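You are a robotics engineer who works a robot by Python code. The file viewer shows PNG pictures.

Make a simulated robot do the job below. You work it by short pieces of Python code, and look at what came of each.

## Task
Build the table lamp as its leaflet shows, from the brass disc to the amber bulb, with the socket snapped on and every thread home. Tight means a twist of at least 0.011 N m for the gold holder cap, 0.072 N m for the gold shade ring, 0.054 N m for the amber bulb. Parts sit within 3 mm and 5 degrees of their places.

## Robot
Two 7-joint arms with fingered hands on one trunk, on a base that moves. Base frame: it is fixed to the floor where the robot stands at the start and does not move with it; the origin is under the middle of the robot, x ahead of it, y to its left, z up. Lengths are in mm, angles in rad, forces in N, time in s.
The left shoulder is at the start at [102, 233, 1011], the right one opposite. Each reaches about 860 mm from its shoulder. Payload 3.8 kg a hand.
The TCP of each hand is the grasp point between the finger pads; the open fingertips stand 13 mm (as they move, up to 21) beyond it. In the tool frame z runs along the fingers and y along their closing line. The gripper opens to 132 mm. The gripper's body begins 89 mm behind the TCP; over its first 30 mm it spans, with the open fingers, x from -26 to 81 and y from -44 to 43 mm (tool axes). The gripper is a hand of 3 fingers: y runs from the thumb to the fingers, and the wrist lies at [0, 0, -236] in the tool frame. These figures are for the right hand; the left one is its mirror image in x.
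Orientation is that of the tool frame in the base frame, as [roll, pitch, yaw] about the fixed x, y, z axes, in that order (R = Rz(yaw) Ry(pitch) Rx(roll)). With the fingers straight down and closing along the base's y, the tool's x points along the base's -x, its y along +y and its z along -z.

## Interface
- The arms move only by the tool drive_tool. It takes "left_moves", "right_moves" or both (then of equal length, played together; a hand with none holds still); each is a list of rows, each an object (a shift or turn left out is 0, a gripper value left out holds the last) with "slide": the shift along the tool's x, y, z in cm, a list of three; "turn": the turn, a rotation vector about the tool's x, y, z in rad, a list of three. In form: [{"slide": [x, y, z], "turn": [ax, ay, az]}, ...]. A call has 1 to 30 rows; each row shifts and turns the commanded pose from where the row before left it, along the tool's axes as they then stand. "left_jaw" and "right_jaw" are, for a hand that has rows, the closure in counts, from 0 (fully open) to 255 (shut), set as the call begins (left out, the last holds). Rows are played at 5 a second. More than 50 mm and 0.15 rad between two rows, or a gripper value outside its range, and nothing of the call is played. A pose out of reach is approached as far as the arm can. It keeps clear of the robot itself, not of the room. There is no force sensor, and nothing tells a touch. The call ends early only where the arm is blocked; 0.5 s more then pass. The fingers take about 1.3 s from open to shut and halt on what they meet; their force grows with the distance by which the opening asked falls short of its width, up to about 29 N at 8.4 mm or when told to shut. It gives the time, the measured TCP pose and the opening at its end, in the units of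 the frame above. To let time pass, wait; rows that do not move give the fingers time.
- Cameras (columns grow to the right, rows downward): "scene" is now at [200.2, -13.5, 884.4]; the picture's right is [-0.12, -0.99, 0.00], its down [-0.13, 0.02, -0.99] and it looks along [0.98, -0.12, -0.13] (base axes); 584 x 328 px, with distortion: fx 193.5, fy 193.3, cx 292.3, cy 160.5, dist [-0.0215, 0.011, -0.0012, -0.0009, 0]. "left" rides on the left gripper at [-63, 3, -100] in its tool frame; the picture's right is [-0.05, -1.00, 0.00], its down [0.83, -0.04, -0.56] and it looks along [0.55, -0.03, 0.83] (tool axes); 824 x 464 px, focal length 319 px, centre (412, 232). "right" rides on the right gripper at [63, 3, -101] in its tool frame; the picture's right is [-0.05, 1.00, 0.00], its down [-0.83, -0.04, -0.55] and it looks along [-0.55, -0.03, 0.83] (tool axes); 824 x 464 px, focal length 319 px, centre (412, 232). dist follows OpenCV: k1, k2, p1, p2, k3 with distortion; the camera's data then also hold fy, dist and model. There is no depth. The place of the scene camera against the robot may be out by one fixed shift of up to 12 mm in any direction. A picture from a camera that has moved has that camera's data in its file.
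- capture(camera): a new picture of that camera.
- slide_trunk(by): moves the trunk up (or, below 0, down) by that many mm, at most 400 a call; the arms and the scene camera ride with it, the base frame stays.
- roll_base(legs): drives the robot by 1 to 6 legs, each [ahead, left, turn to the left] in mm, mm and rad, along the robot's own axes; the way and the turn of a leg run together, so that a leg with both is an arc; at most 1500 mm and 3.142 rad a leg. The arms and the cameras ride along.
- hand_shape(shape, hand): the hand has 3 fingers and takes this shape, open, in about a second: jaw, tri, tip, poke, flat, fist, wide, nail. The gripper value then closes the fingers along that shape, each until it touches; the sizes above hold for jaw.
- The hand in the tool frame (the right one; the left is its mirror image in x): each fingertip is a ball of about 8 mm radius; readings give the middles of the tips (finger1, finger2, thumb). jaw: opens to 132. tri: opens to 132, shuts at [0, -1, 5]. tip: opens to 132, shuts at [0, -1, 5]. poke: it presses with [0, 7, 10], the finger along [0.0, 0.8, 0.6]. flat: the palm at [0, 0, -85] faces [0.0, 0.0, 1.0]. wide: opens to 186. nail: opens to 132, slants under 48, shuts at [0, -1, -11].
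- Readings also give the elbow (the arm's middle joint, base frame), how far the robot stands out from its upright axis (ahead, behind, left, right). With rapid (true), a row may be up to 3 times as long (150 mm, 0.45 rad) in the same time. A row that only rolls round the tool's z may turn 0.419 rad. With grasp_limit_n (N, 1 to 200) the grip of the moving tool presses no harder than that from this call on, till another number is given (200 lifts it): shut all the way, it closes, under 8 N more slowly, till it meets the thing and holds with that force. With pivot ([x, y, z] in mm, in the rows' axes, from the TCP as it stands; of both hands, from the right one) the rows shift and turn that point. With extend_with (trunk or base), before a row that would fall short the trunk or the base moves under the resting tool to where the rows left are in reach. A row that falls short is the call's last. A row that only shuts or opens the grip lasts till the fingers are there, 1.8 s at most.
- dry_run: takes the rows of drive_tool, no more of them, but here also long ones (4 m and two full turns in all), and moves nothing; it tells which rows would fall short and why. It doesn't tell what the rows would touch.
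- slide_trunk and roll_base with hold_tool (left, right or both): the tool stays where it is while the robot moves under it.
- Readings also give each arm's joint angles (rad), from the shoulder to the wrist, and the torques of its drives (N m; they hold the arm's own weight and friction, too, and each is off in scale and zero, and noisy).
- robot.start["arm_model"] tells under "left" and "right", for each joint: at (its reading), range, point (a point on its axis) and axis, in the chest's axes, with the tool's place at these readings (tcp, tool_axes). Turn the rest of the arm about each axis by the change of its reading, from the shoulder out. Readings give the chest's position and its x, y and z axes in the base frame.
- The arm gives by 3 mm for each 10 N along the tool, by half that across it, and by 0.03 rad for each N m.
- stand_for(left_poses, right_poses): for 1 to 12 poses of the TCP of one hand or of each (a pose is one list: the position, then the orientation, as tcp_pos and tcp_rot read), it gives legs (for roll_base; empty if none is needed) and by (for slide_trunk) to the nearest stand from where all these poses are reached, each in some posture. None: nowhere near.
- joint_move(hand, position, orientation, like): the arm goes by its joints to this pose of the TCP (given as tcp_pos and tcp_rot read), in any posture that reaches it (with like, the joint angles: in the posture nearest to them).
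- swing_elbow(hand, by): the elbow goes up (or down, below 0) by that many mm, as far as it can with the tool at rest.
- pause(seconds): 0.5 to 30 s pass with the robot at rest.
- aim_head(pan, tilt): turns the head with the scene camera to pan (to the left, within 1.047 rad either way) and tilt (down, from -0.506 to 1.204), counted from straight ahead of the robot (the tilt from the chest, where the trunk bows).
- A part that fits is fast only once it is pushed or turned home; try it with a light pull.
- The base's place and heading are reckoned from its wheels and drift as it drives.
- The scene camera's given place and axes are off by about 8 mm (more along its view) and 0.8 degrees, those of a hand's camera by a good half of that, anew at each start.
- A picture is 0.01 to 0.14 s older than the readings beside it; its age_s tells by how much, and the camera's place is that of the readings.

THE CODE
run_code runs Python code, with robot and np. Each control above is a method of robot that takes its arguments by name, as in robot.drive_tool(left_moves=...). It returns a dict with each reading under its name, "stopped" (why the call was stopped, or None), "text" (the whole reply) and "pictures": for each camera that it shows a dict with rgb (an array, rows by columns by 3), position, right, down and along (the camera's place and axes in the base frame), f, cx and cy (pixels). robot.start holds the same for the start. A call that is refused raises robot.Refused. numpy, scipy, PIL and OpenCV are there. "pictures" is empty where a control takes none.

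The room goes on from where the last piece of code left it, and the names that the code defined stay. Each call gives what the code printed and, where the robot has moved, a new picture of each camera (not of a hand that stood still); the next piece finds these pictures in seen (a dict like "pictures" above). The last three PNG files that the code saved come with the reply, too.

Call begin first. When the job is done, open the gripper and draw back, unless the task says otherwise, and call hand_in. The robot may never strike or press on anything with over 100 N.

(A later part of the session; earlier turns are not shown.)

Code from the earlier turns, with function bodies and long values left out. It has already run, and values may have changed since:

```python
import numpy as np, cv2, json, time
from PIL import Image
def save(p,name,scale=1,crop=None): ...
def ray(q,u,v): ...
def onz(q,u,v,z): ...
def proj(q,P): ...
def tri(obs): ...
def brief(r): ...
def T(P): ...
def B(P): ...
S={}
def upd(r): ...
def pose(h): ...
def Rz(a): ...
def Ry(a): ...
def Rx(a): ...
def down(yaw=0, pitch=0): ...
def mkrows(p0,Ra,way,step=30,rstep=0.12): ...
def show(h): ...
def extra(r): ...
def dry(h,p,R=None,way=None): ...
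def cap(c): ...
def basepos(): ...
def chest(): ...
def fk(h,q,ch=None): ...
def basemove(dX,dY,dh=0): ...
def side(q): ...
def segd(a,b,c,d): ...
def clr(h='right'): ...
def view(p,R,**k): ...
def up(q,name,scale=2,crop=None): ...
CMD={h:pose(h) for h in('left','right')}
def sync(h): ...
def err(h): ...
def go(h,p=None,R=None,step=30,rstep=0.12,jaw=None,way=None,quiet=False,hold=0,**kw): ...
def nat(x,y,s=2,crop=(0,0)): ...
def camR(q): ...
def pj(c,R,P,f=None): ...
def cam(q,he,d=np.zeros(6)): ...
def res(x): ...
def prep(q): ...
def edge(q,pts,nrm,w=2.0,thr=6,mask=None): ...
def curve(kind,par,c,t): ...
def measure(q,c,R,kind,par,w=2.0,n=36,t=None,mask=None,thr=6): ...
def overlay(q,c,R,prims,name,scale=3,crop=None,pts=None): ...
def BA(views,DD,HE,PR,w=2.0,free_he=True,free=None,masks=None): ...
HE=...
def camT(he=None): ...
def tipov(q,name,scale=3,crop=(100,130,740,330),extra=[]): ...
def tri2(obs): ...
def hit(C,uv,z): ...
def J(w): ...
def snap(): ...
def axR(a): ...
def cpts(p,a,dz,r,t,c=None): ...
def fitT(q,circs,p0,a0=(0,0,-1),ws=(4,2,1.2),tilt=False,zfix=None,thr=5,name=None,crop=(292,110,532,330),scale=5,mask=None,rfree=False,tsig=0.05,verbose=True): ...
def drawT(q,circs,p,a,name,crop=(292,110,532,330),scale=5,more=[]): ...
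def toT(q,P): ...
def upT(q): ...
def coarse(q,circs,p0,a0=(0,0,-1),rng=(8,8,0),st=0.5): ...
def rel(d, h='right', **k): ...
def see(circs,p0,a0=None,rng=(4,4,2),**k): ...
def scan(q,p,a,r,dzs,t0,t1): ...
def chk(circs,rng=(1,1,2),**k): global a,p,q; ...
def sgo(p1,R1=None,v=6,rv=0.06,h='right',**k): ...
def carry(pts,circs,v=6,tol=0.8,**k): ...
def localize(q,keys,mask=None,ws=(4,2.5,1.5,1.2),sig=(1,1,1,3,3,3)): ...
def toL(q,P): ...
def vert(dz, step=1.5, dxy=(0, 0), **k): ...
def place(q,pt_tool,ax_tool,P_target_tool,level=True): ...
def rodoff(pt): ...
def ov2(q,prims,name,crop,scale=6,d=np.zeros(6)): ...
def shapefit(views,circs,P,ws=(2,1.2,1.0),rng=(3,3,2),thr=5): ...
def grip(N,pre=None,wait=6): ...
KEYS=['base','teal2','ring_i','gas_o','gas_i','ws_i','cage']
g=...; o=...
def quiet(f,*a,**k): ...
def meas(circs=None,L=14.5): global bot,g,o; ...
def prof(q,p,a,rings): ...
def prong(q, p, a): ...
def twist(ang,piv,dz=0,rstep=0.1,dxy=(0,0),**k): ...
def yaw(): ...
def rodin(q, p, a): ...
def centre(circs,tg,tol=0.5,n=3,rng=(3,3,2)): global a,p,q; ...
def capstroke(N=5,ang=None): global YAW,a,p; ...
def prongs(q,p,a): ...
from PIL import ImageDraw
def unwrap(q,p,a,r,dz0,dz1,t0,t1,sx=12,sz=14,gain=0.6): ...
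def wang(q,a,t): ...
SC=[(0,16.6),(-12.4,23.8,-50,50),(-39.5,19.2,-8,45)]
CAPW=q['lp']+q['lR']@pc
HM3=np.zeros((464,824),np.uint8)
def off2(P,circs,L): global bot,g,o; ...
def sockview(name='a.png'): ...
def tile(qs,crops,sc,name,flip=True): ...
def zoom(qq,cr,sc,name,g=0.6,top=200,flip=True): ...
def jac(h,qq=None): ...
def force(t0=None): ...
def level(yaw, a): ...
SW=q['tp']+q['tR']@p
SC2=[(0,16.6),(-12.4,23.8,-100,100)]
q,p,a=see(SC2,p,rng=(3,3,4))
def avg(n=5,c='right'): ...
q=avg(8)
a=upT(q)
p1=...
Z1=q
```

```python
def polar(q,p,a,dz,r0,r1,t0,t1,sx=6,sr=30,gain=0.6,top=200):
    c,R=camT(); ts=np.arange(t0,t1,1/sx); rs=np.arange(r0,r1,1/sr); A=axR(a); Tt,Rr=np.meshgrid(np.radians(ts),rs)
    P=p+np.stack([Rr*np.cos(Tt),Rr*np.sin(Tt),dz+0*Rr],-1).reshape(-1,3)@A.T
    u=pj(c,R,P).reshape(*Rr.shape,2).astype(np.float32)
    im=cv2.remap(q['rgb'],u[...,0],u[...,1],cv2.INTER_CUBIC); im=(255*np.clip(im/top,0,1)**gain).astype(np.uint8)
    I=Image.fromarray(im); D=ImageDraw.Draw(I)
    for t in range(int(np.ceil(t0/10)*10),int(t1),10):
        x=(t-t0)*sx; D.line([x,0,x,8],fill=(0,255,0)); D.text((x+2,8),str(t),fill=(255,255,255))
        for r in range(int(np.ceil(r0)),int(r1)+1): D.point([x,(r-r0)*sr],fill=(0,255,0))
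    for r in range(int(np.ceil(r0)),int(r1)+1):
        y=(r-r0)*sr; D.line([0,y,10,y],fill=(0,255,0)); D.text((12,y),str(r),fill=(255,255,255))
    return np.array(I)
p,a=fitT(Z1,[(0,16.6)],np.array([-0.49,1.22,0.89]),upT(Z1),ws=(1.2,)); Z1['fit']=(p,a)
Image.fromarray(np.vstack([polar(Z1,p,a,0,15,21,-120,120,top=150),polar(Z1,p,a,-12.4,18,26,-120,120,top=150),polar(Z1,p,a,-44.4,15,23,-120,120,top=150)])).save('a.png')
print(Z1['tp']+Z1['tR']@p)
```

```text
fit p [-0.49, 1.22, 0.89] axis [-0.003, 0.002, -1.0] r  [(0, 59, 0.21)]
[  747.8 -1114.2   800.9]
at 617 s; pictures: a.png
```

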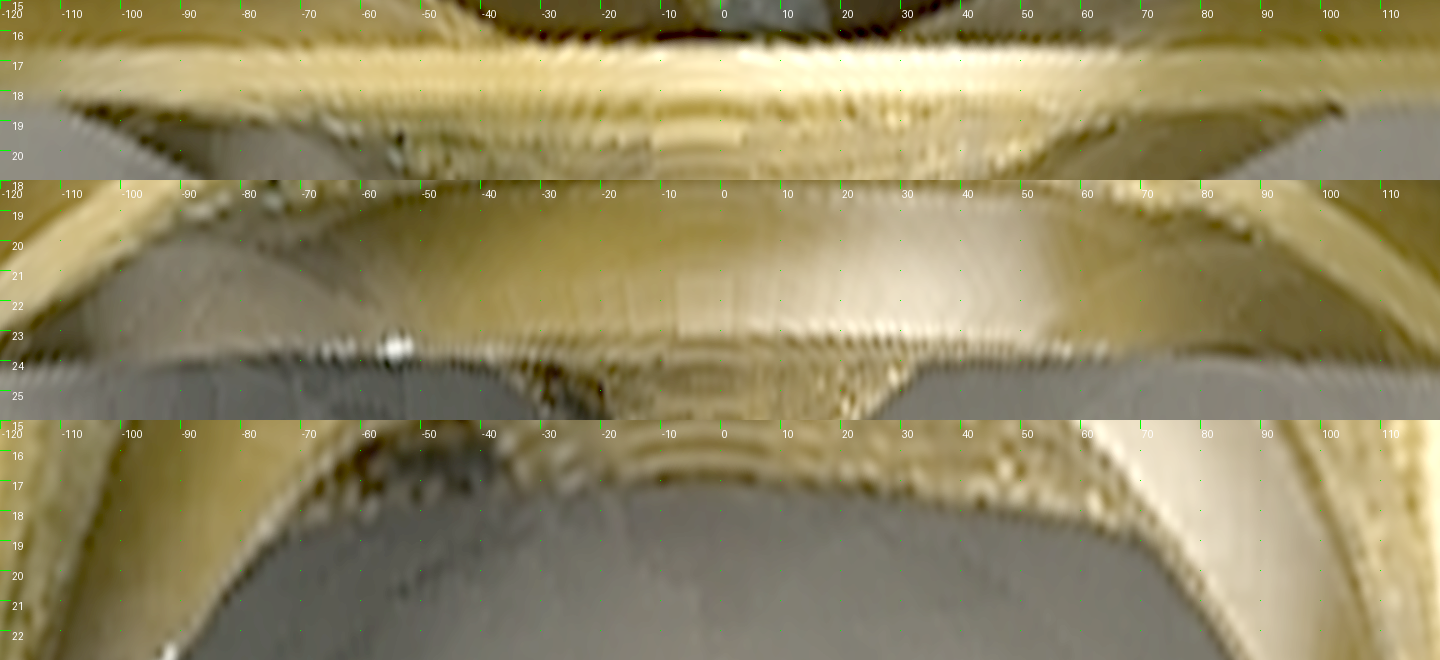

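```python
ZV=[Z1]
for i in range(3):
    twist(0.6,[0,0,0],rstep=0.1,quiet=True,hold=1); q=avg(4); p=q['tR'].T@(Z1['tp']+Z1['tR']@Z1['fit'][0]-q['tp']); a=upT(q)
    p=coarse(q,SC2,p,a,(2,2,1)); p,a=fitT(q,[(0,16.6)],p,a,ws=(2,1.2)); q['fit']=(p,a); ZV.append(q); print('   world',np.round(q['tp']+q['tR']@p,2).tolist(),np.round(q['tp'],2).tolist(),S['right_joint angles'])
c0,_=camT()
A=np.vstack([np.c_[np.eye(3),-(v['tR']@(v['fit'][0]-c0))] for v in ZV]); b=np.concatenate([v['tp']+v['tR']@v['fit'][0] for v in ZV])
x=np.linalg.lstsq(A,b,rcond=None)[0]; print(np.round(x,3).tolist(),np.round(A@x-b,2).tolist())
tile(ZV[1:],[(342,190,482,330)]*3,4,'a.png')
```

```text
fit p [-2.2, 0.14, 1.47] axis [0.0, 0.002, -1.0] r  [(0, 60, 0.27)]
   world [747.93, -1113.24, 801.53] [748.96, -1111.29, 803.0] [0.834, 1.66, -1.225, 2.225, 1.285, -1.028, 1.799]
  fit p [-1.59, -1.1, 1.61] axis [-0.004, -0.004, -1.0] r  [(0, 60, 0.17)]
   world [747.32, -1114.13, 802.1] [748.34, -1112.48, 803.7] [0.894, 1.677, -1.283, 2.236, 1.292, -1.012, 1.203]
  fit p [0.49, -1.64, 0.55] axis [-0.003, -0.002, -1.0] r  [(0, 60, 0.23)]
   world [747.09, -1113.58, 801.65] [748.69, -1112.97, 802.2] [0.895, 1.681, -1.29, 2.236, 1.29, -1.005, 0.595]
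[747.391, -1114.245, 800.656, 0.008] [0.11, 0.19, 0.64, -0.19, -0.5, 0.02, 0.09, 0.49, -0.55, -0.01, -0.17, -0.11]
at 622 s; pictures: scene, right, a.png
```

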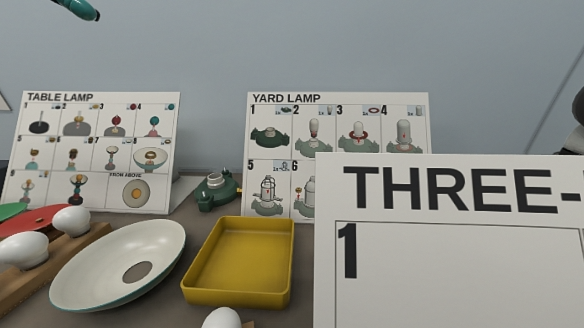

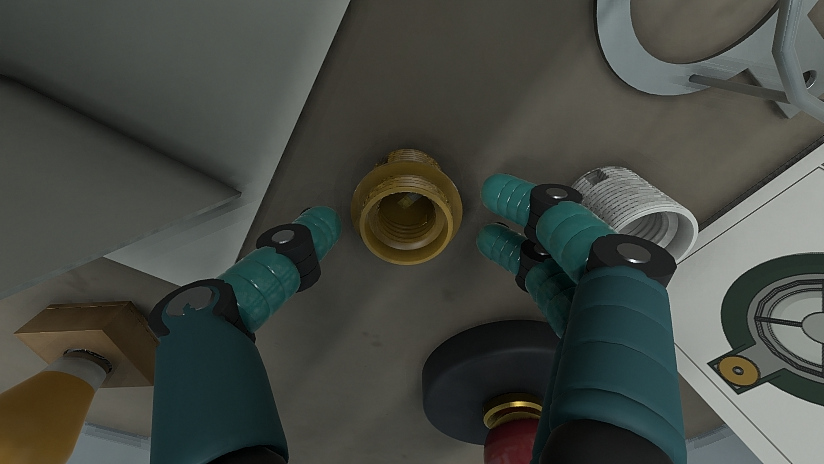

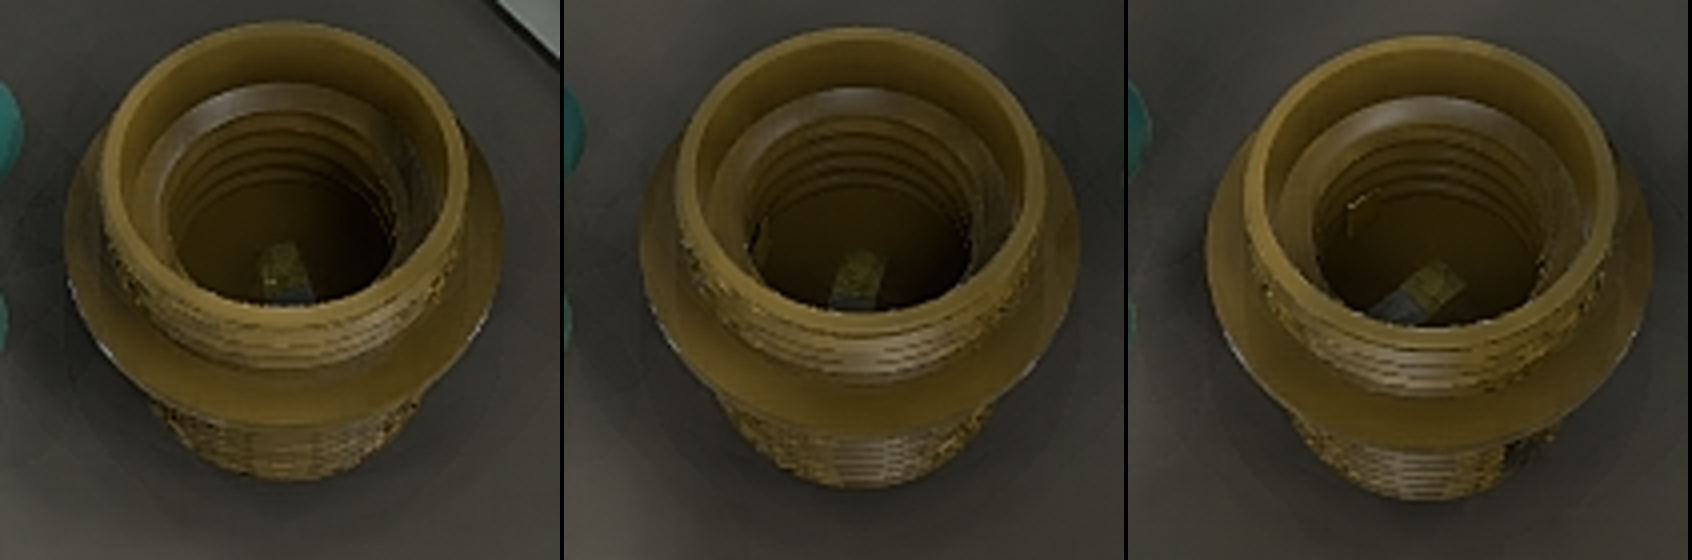

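```python
SC2=[(0,16.7),(-12.5,24.0,-100,100)]; SC=[(0,16.7),(-12.5,24.0,-60,-35),(-12.5,24.0,35,60),(-39.1,19.0,0,60)]
twist(-2.25,[p[0],p[1],0],rstep=0.14,quiet=True,hold=1); print(S['right_joint angles'])
centre(SC2,np.array([-0.5,1.0,0.8]),tol=0.4)
q=avg(6); a=upT(q); p,a=fitT(q,[(0,16.7)],p,a,ws=(2,1.2)); Z2=q; Z2['fit']=(p,a)
u1=unwrap(q,p,a,19.0,-44,-24,-60,30)
grip(14,pre=40); chk(SC); q=avg(6); p,a=fitT(q,SC,p,a,ws=(2,1.2),tilt=True,thr=3)
Image.fromarray(np.vstack([u1,unwrap(q,p,a,19.0,-44,-24,-60,30)])).save('a.png'); drawT(q,SC,p,a,'b.png',(342,190,482,330),7)
```

```text
[0.796, 1.67, -1.19, 2.234, 1.285, -1.023, 2.841]
  centred [-0.99, 0.51, 0.93]
  fit p [-1.0, 0.5, 0.97] axis [-0.001, -0.001, -1.0] r  [(0, 60, 0.23)]
  grip 33.4 [[11.3, 23.9, 4.4], [-11.9, 24.3, 5.1], [-0.6, -23.2, 4.9]]
  t=631.5 w=33.4 z=802.6 [-1.32, 1.22, 1.97] [0.004, 0.026, -1.0] [[11.3, 23.9, 4.4], [-11.9, 24.3, 5.1], [-0.6, -23.2, 4.9]]
  fit p [-1.5, 1.19, 2.26] axis [0.011, 0.03, -0.999] r  [(0, 59, 0.26), (1, 5, 0.67), (2, 5, 0.57), (3, 10, 0.5)]
at 632 s; pictures: scene, right, a.png, b.png
```

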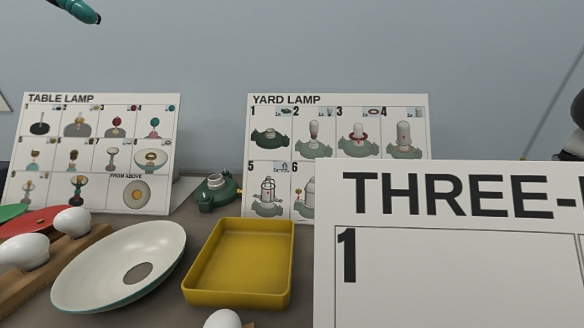

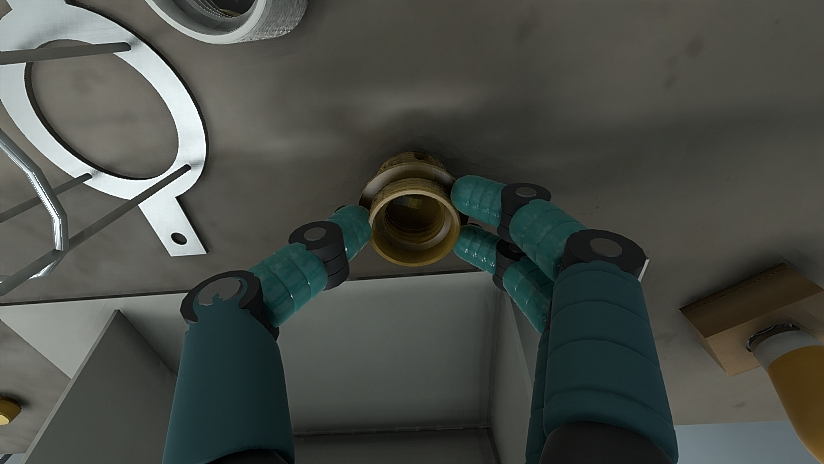

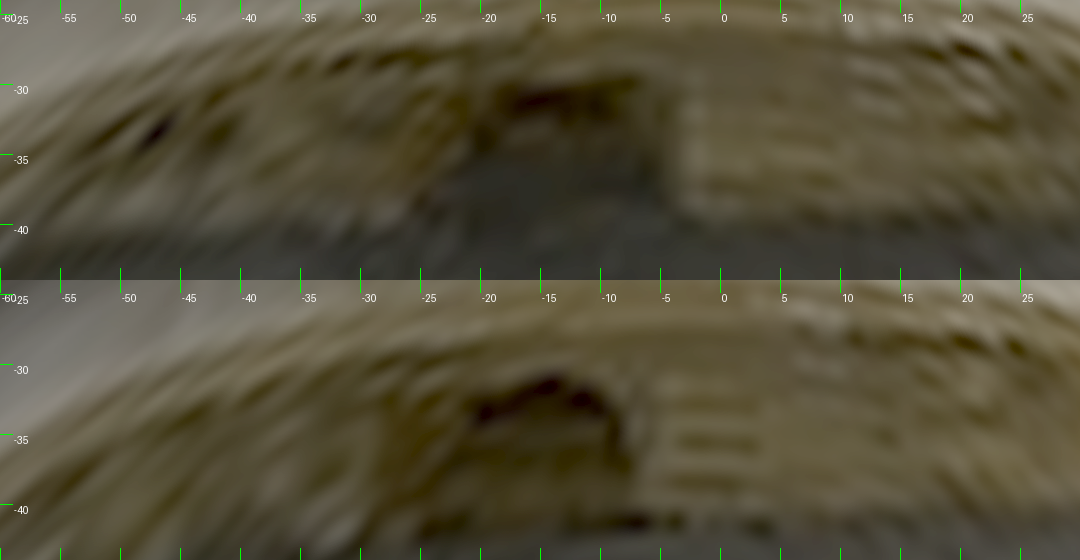

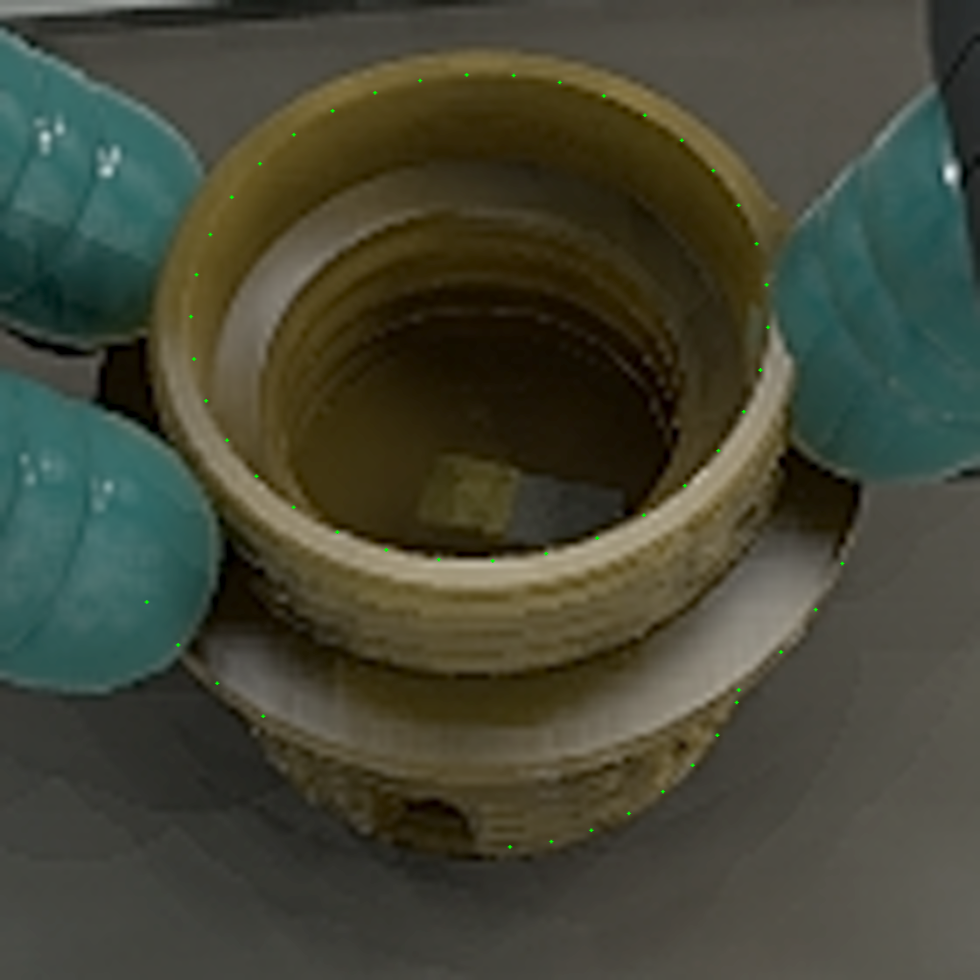

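```python
vert(8,step=2,quiet=True); chk(SC)
sgo([762,-1116,872],down(-3.0),v=10,quiet=True); chk(SC)
sgo([800,-1140,975],down(-2.7),v=12,quiet=True); chk(SC)
sgo([880,-1200,990],down(-2.44),v=10,quiet=True); chk(SC); clr()
q=avg(6); p,a=fitT(q,SC,p,a,ws=(2,1.2),tilt=True,thr=3)
Image.fromarray(np.vstack([polar(q,p,a,-12.5,20,26,-120,120),polar(q,p,a,-39.1,16,22,-120,120)])).save('a.png'); drawT(q,SC,p,a,'b.png',(342,190,482,380),6); Image.fromarray(unwrap(q,p,a,19.0,-44,-24,-60,30)).save('c.png')
```

```text
t=632.8 w=33.4 z=809.5 [-1.22, 1.26, 1.77] [-0.004, 0.026, -1.0] [[11.3, 23.9, 4.4], [-11.9, 24.3, 5.1], [-0.6, -23.2, 4.9]]
  t=635.4 w=32.7 z=871.9 [-0.99, 1.32, 1.44] [-0.002, 0.022, -1.0] [[11.3, 23.9, 4.4], [-11.9, 24.3, 5.1], [-0.6, -23.2, 4.9]]
  t=638.9 w=33.0 z=974.7 [-0.89, 1.35, 1.32] [-0.001, 0.019, -1.0] [[11.3, 23.9, 4.4], [-11.9, 24.3, 5.1], [-0.6, -23.2, 4.9]]
  t=642.5 w=32.8 z=990.3 [-1.23, 1.34, 1.82] [0.003, 0.026, -1.0] [[11.3, 23.9, 4.4], [-11.9, 24.3, 5.1], [-0.6, -23.2, 4.9]]
   elbow [  618.7 -1343.1  1261.7] wrist [  879.1 -1200.3  1227.1] leaflet d: upper 223 fore 230 hand 225 chest [ 332.5 -866.1 1176.7]
  fit p [-1.16, 1.32, 1.7] axis [0.001, 0.027, -1.0] r  [(0, 59, 0.26), (1, 6, 0.59), (3, 8, 0.24)]
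at 643 s; pictures: scene, right, a.png, b.png, c.png
```

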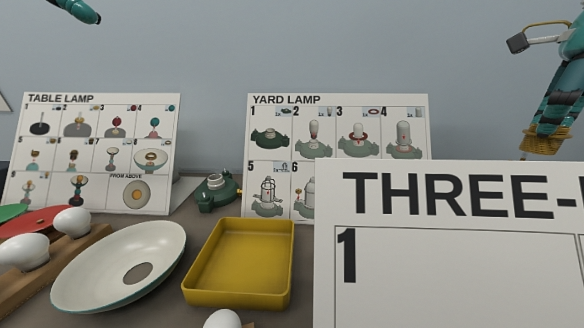

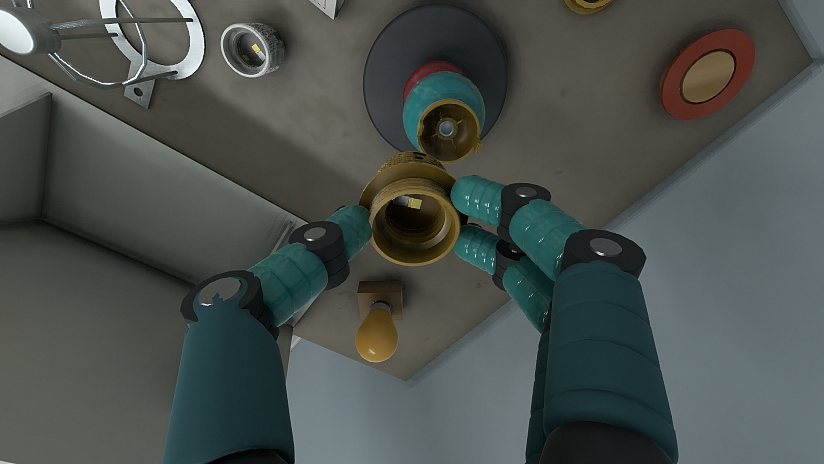

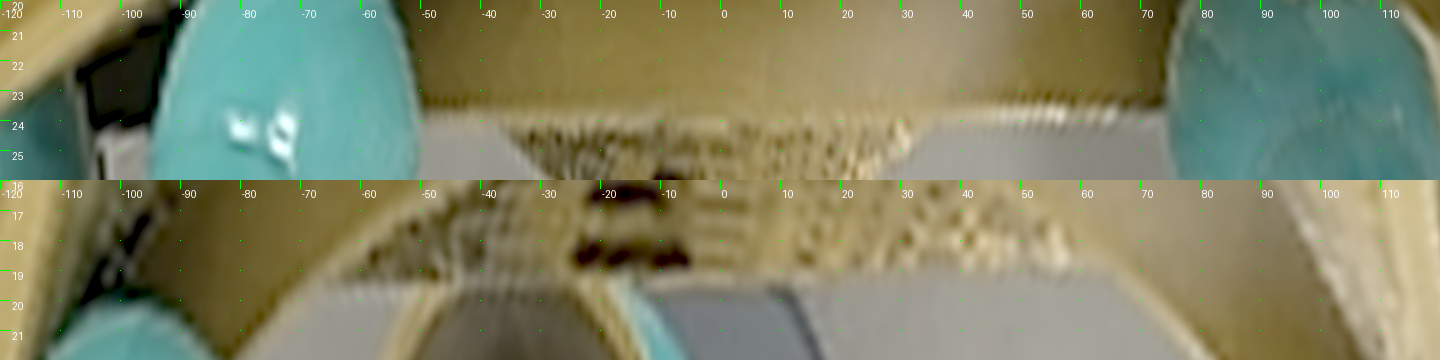

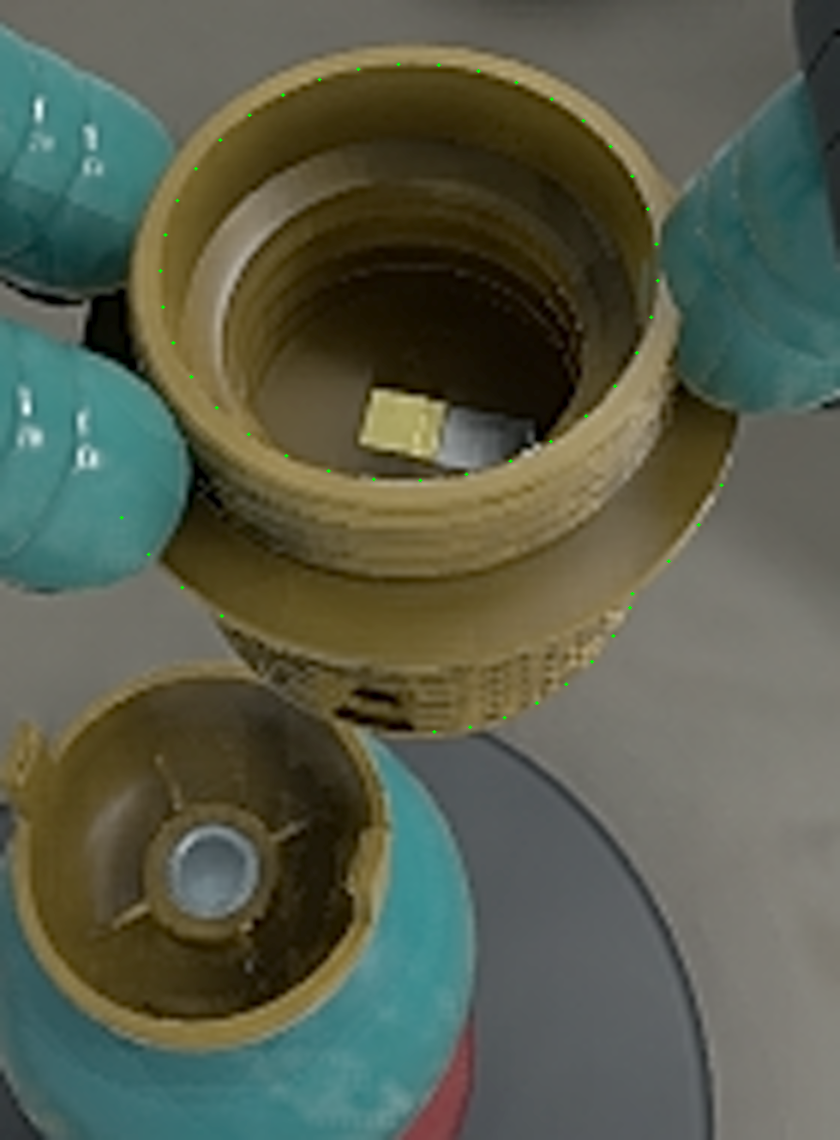

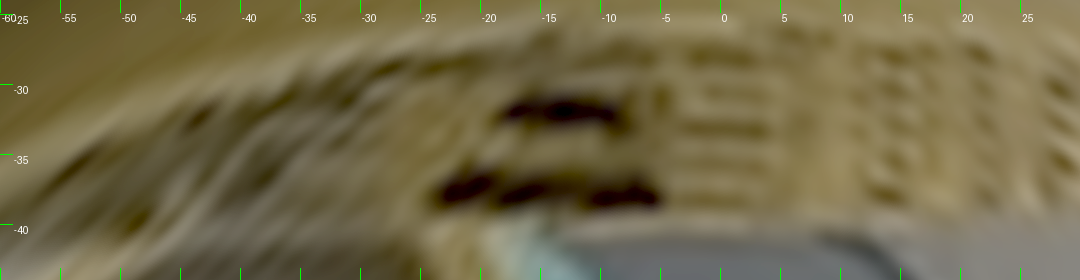

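```python
quiet(localize,q,KEYS,HM3)
C=cam(q,HE,q['d'])
pl=hit(C,nat(27,757,6,(342,190)),921); pr_=hit(C,nat(368,877,6,(342,190)),921)
print(pl,pr_,(pl+pr_)/2,np.linalg.norm(pl-pr_),np.degrees(np.arctan2(*(pr_-pl)[[1,0]])))
print('cap centre',hit(C,nat(213,871,6,(342,190)),901.8))
Image.fromarray(np.vstack([polar(q,toL(q,CAPW),upT(q),dz,13,21,-180,180,sx=4.4,sr=25) for dz in (0,11)])).save('a.png')
def planeview(q,p,a,dz,R_=14,s=30,gain=0.7,top=220):
    c,R=camT(); g=np.arange(-R_,R_,1/s); X,Y=np.meshgrid(g,g); A=axR(a)
    P=p+np.stack([Y,X,dz+0*X],-1).reshape(-1,3)@A.T
    u=pj(c,R,P).reshape(*X.shape,2).astype(np.float32)
    return (255*np.clip(cv2.remap(q['rgb'],u[...,0],u[...,1],cv2.INTER_CUBIC)/top,0,1)**gain).astype(np.uint8)
Image.fromarray(planeview(q,p,a,-26)).save('b.png')
```

```text
[  909.4 -1223.2   921. ] [  898.9 -1191.2   921. ] [  904.1 -1207.2   921. ] 33.735799255084444 108.17228127170998
cap centre [  903.7 -1207.5   901.8]
at 643 s; pictures: a.png, b.png
```

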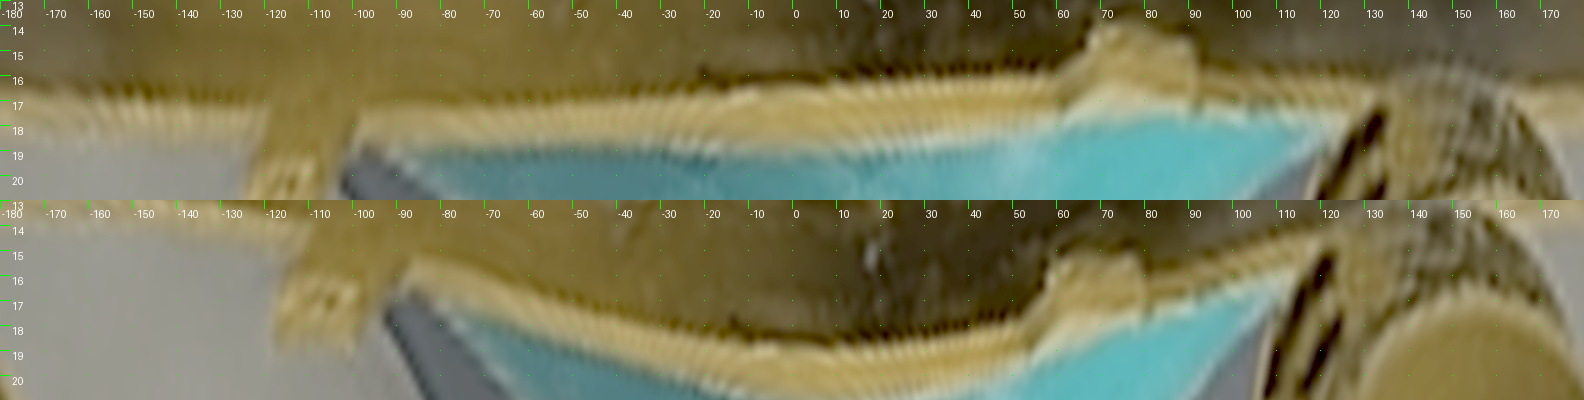

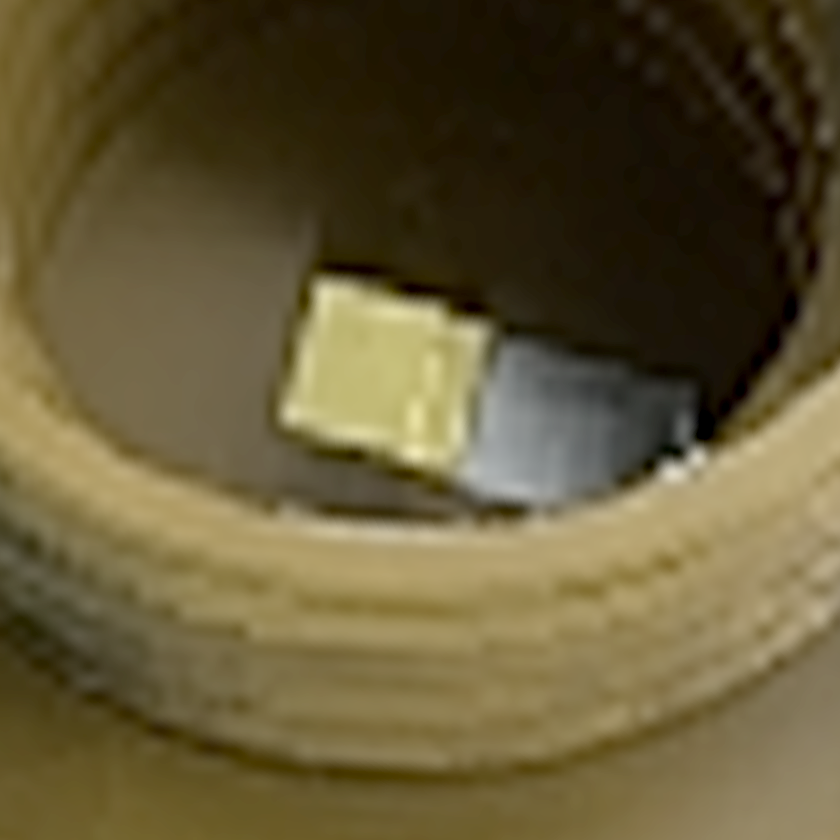

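```python
SC=[(0,16.7),(-12.5,24.0,-48,-36),(-12.5,24.0,36,70),(-39.1,19.35,-58,-30),(-39.1,19.35,0,55)]
p,a=fitT(q,SC,p,a,ws=(2,1.2),tilt=True,thr=3)
YS=np.radians(110-180-76); Rl=level(YS,a)
sgo(CAPW+[0,0,39.1+24]-Rl@p,Rl,v=5)
def capfit(q,show=None):
    quiet(localize,q,KEYS,HM3); c=toL(q,CAPW); u=q['lR'].T@[0,0,1.]
    c2,_=fitT(q,[(0,16.7,-55,55)],c,u,ws=(2,1.2),zfix=c[2],thr=4,verbose=False); return c,c2,u
def off3(n=3,verbose=True):
    global q,p,a,o,g,cc,u_
    q=avg(n); p=coarse(q,SC,p,a,(0.5,0.5,0.5)); p,a=fitT(q,SC,p,a,ws=(1.5,1.2),tilt=True,thr=3,verbose=False)
    c,cc,u_=capfit(q); bot=p-39.1*a; d=cc-bot; o=d-u_*(d@u_); g=-d@u_; d1=c-bot; o1=d1-u_*(d1@u_)
    print('  t=%.1f off'%S['time_s'],np.round(o[:2],2).tolist(),'loc',np.round(o1[:2],2).tolist(),'gap %.2f'%g,'p',np.round(p,2).tolist(),'tilt',np.round((a-u_)[:2],3).tolist(),'w',S['right_grip_width'],'dz %.1f'%(pose('right')[0][2]-CMD['right'][0][2]),'tq',S['right_joint torques'][:3],S['right_joint torques'][6])
def sv(name='a.png'): drawT(q,SC,p,a,name,(342,190,482,360),6,more=[([(0,16.7,-90,90)],cc,u_)])
off3(); sv()
```

```text
fit p [-1.31, 1.33, 1.92] axis [0.004, 0.016, -1.0] r  [(0, 59, 0.28), (1, 4, 0.65), (2, 7, 0.67), (3, 6, 0.53), (4, 7, 0.41)]
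right t=644.8 p [  900.8 -1207.2   973.5] err [-2.6 -1.4 -1.6] rerr(mrad) [4.4 2.2 3.6] w 32.8 q [1.112, 1.78, -1.045, 1.662, 1.789, -1.407, 1.529]
  t=644.8 off [1.21, 0.79] loc [1.3, 0.09] gap 23.16 p [-1.03, 1.38, 1.52] tilt [-0.005, 0.002] w 32.8 dz -1.6 tq [7.28, 10.08, 4.99] 0.03
at 645 s; pictures: scene, right, a.png
```

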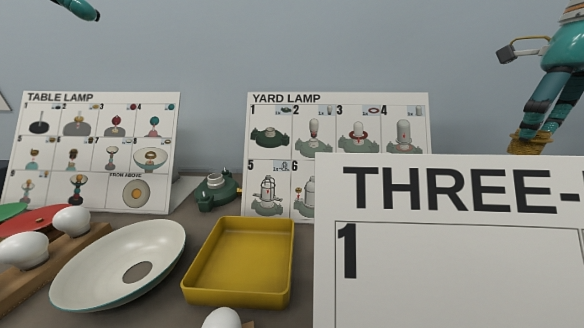

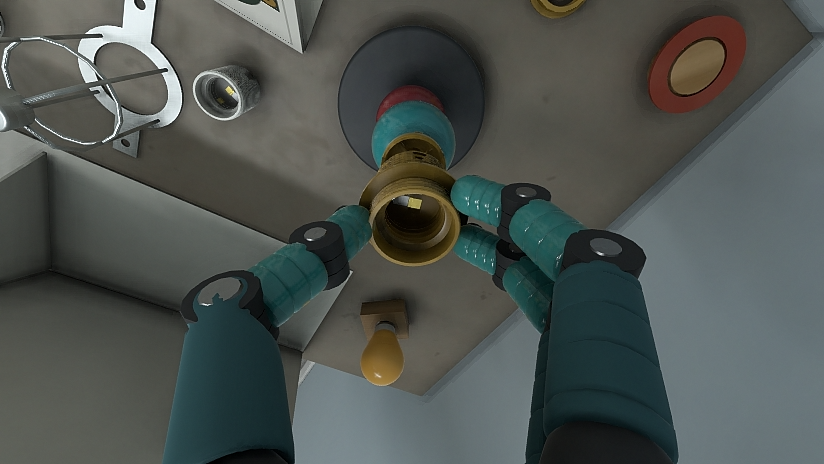

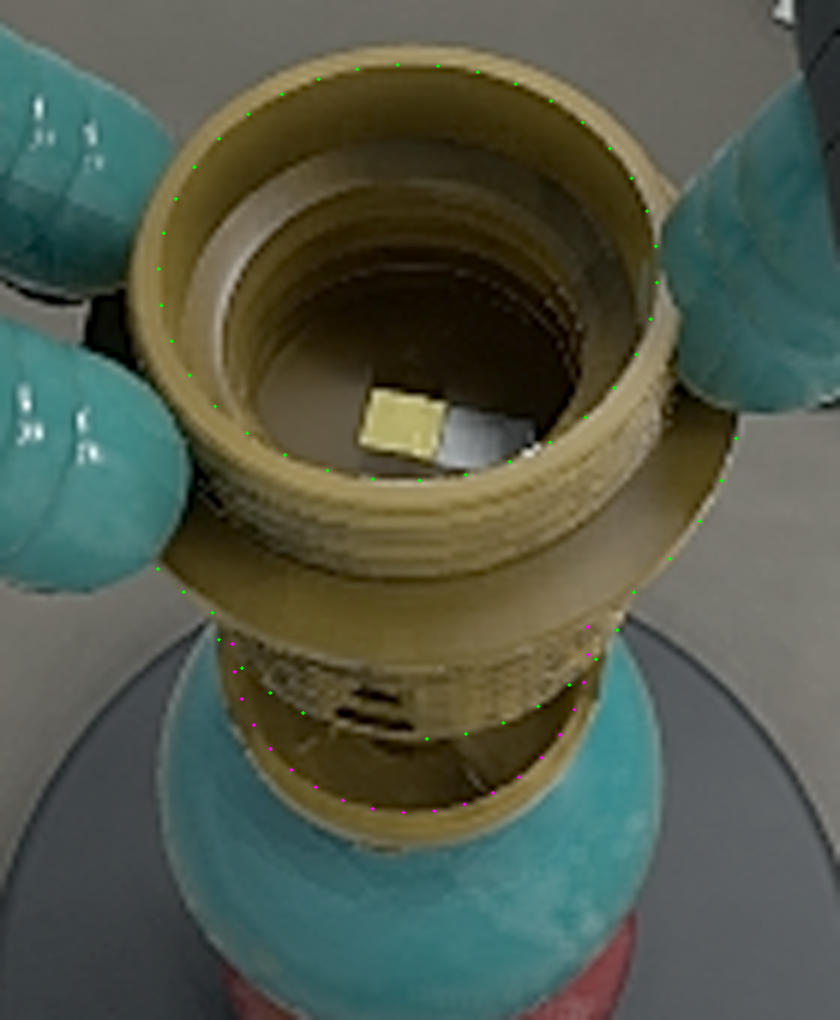

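```python
vert(-3,dxy=o[:2],quiet=True,hold=1); off3()
for i in range(3):
    vert(-1.0,dxy=o[:2]*0.8,quiet=True,hold=1); off3()
sv()
```

```text
t=645.8 off [-1.19, 0.85] loc [-1.06, 0.3] gap 19.89 p [-1.09, 1.39, 1.61] tilt [-0.005, 0.003] w 32.8 dz -2.1 tq [7.43, 10.2, 4.91] 0.07
  t=646.5 off [-0.71, -0.41] loc [-0.64, -1.11] gap 19.62 p [-1.03, 1.38, 1.54] tilt [-0.003, 0.001] w 32.8 dz 0.8 tq [7.37, 11.27, 4.98] 0.05
  t=647.0 off [0.33, 0.11] loc [0.37, -0.64] gap 19.42 p [-1.08, 1.37, 1.6] tilt [-0.003, 0.003] w 32.8 dz 0.2 tq [7.43, 10.89, 5.01] 0.07
  t=647.5 off [0.39, 0.03] loc [0.57, -0.69] gap 18.30 p [-1.06, 1.39, 1.58] tilt [-0.004, 0.004] w 32.8 dz -0.8 tq [7.51, 10.24, 5.03] 0.06
at 648 s; pictures: scene, right, a.png
```

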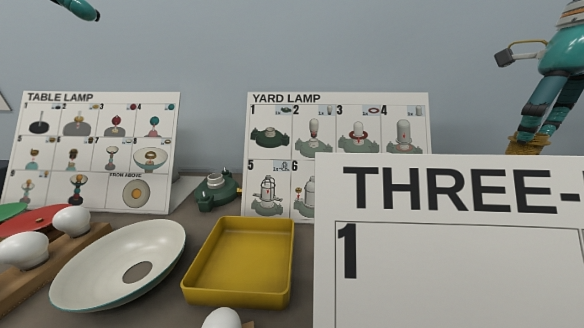

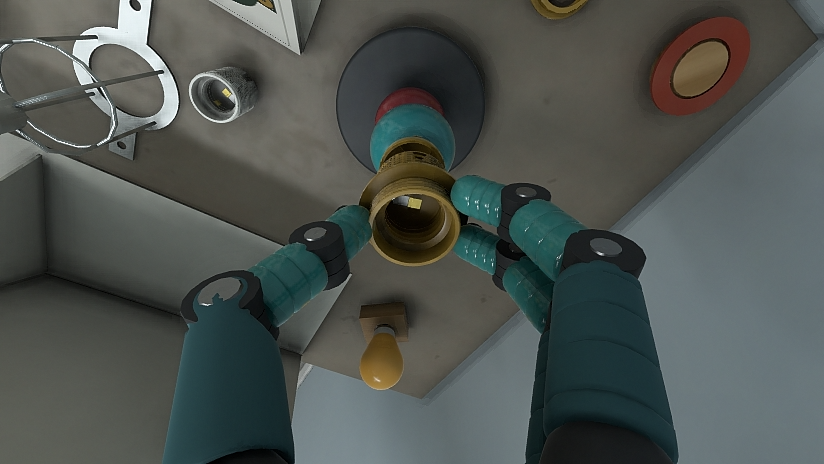

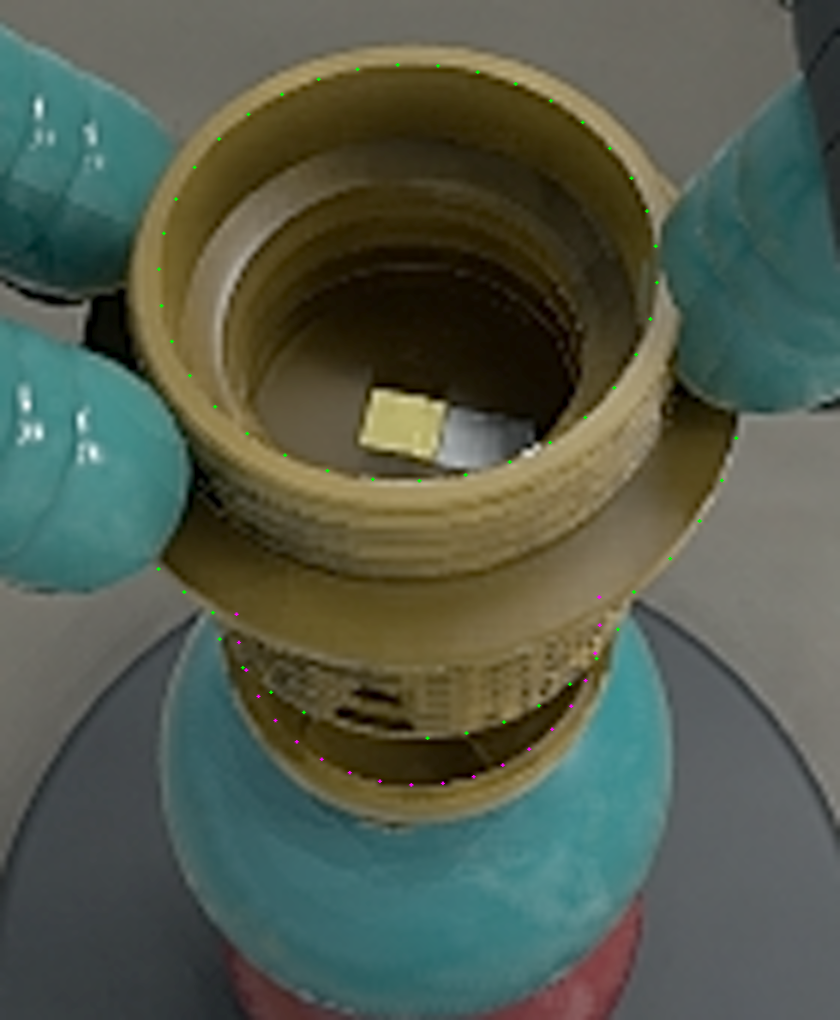

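```python
for i in range(8):
    vert(-1.0,dxy=np.clip(o[:2]*0.5,-0.3,0.3),quiet=True,hold=1); off3()
    if pose('right')[0][2]-CMD['right'][0][2]>2.5: break
sv()
```

```text
t=648.0 off [0.49, 0.09] loc [0.63, -0.68] gap 17.01 p [-1.05, 1.39, 1.58] tilt [-0.004, 0.003] w 32.8 dz -0.3 tq [7.55, 10.63, 4.98] 0.06
  t=648.5 off [0.33, -0.01] loc [0.4, -0.6] gap 16.39 p [-1.03, 1.38, 1.54] tilt [-0.004, 0.003] w 32.8 dz -0.5 tq [7.39, 10.38, 4.95] 0.07
  t=649.0 off [0.36, 0.25] loc [0.46, -0.41] gap 15.34 p [-0.96, 1.36, 1.42] tilt [-0.001, 0.007] w 33.1 dz -0.6 tq [7.15, 9.92, 4.74] 0.1
  t=649.5 off [0.41, 0.05] loc [0.46, -0.65] gap 15.33 p [-0.96, 1.34, 1.46] tilt [0.011, 0.006] w 33.1 dz 0.3 tq [7.48, 9.34, 4.52] 0.09
  t=650.0 off [0.32, 0.3] loc [0.41, -0.41] gap 15.30 p [-0.93, 1.3, 1.38] tilt [0.009, 0.007] w 33.1 dz 1.2 tq [6.47, 9.51, 4.12] 0.08
  t=650.8 off [-1.55, -0.73] loc [-0.7, -0.88] gap 11.96 p [-1.03, 1.31, 1.5] tilt [-0.0, 0.004] w 32.9 dz 0.1 tq [7.37, 9.99, 4.87] 0.03
  t=651.3 off [-0.95, -0.87] loc [-0.18, -0.69] gap 10.31 p [-1.17, 1.31, 1.67] tilt [0.001, 0.009] w 32.9 dz -1.5 tq [7.53, 11.43, 4.97] 0.08
  t=651.8 off [-0.48, -1.49] loc [-0.57, -0.17] gap 9.66 p [-0.94, 1.33, 1.36] tilt [-0.003, 0.007] w 32.9 dz -0.9 tq [7.45, 10.19, 4.95] 0.07
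at 652 s; pictures: scene, right, a.png
```

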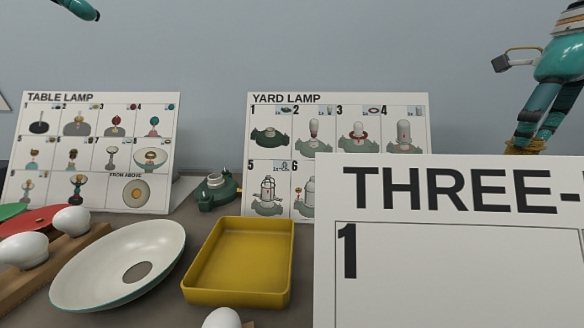

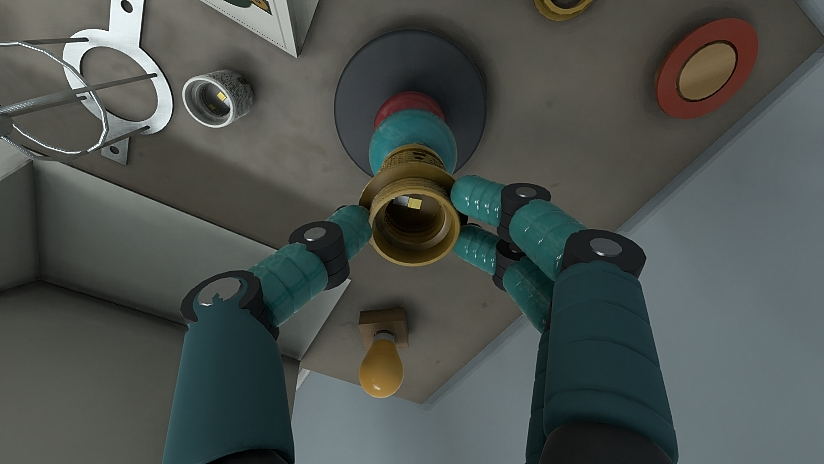

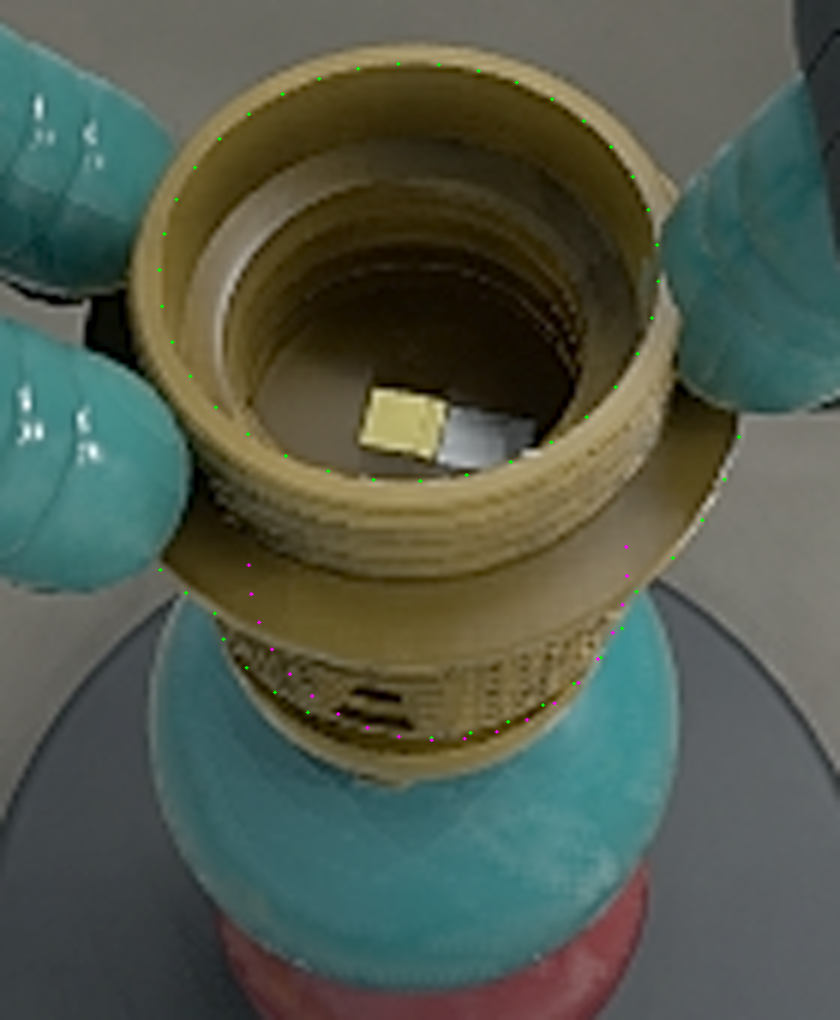

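```python
for i in range(10):
    vert(-1.2,quiet=True,hold=1); off3()
    if pose('right')[0][2]-CMD['right'][0][2]>3.5: break
sv()
```

```text
t=652.3 off [-0.42, -1.59] loc [-0.6, -0.21] gap 8.00 p [-1.24, 1.31, 1.8] tilt [0.006, 0.01] w 32.9 dz -1.1 tq [7.5, 10.62, 4.95] 0.04
  t=652.8 off [-1.11, -0.67] loc [-0.96, -0.39] gap 7.64 p [-1.19, 1.3, 1.73] tilt [0.006, 0.01] w 32.9 dz 0.1 tq [7.76, 11.26, 5.04] 0.08
  t=653.3 off [0.25, -1.43] loc [0.08, -0.16] gap 5.83 p [-1.2, 1.31, 1.75] tilt [0.005, 0.01] w 33.0 dz -2.4 tq [7.5, 10.42, 4.96] 0.07
  t=653.9 off [-0.01, -0.27] loc [0.02, -0.04] gap 4.73 p [-1.23, 1.31, 1.8] tilt [0.007, 0.009] w 33.0 dz -0.6 tq [7.46, 10.54, 4.94] 0.06
  t=654.4 off [-0.01, 0.11] loc [-0.08, -0.08] gap 3.98 p [-1.17, 1.3, 1.68] tilt [0.009, 0.009] w 33.3 dz 0.1 tq [7.17, 9.99, 4.68] 0.1
  t=654.9 off [0.05, -0.25] loc [-0.05, -0.23] gap 3.94 p [-1.14, 1.3, 1.62] tilt [0.008, 0.004] w 33.3 dz 1.1 tq [6.27, 9.08, 4.1] 0.11
  t=655.4 off [0.24, -0.21] loc [-0.06, -0.08] gap 3.82 p [-1.17, 1.3, 1.64] tilt [0.01, 0.005] w 33.3 dz 2.2 tq [6.53, 9.74, 4.02] 0.06
  t=655.9 off [-0.02, 0.16] loc [-0.05, -0.86] gap 4.15 p [-1.12, 1.44, 1.45] tilt [0.014, 0.0] w 33.4 dz 3.6 tq [5.12, 7.25, 3.19] 0.1
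at 656 s; pictures: scene, right, a.png
```

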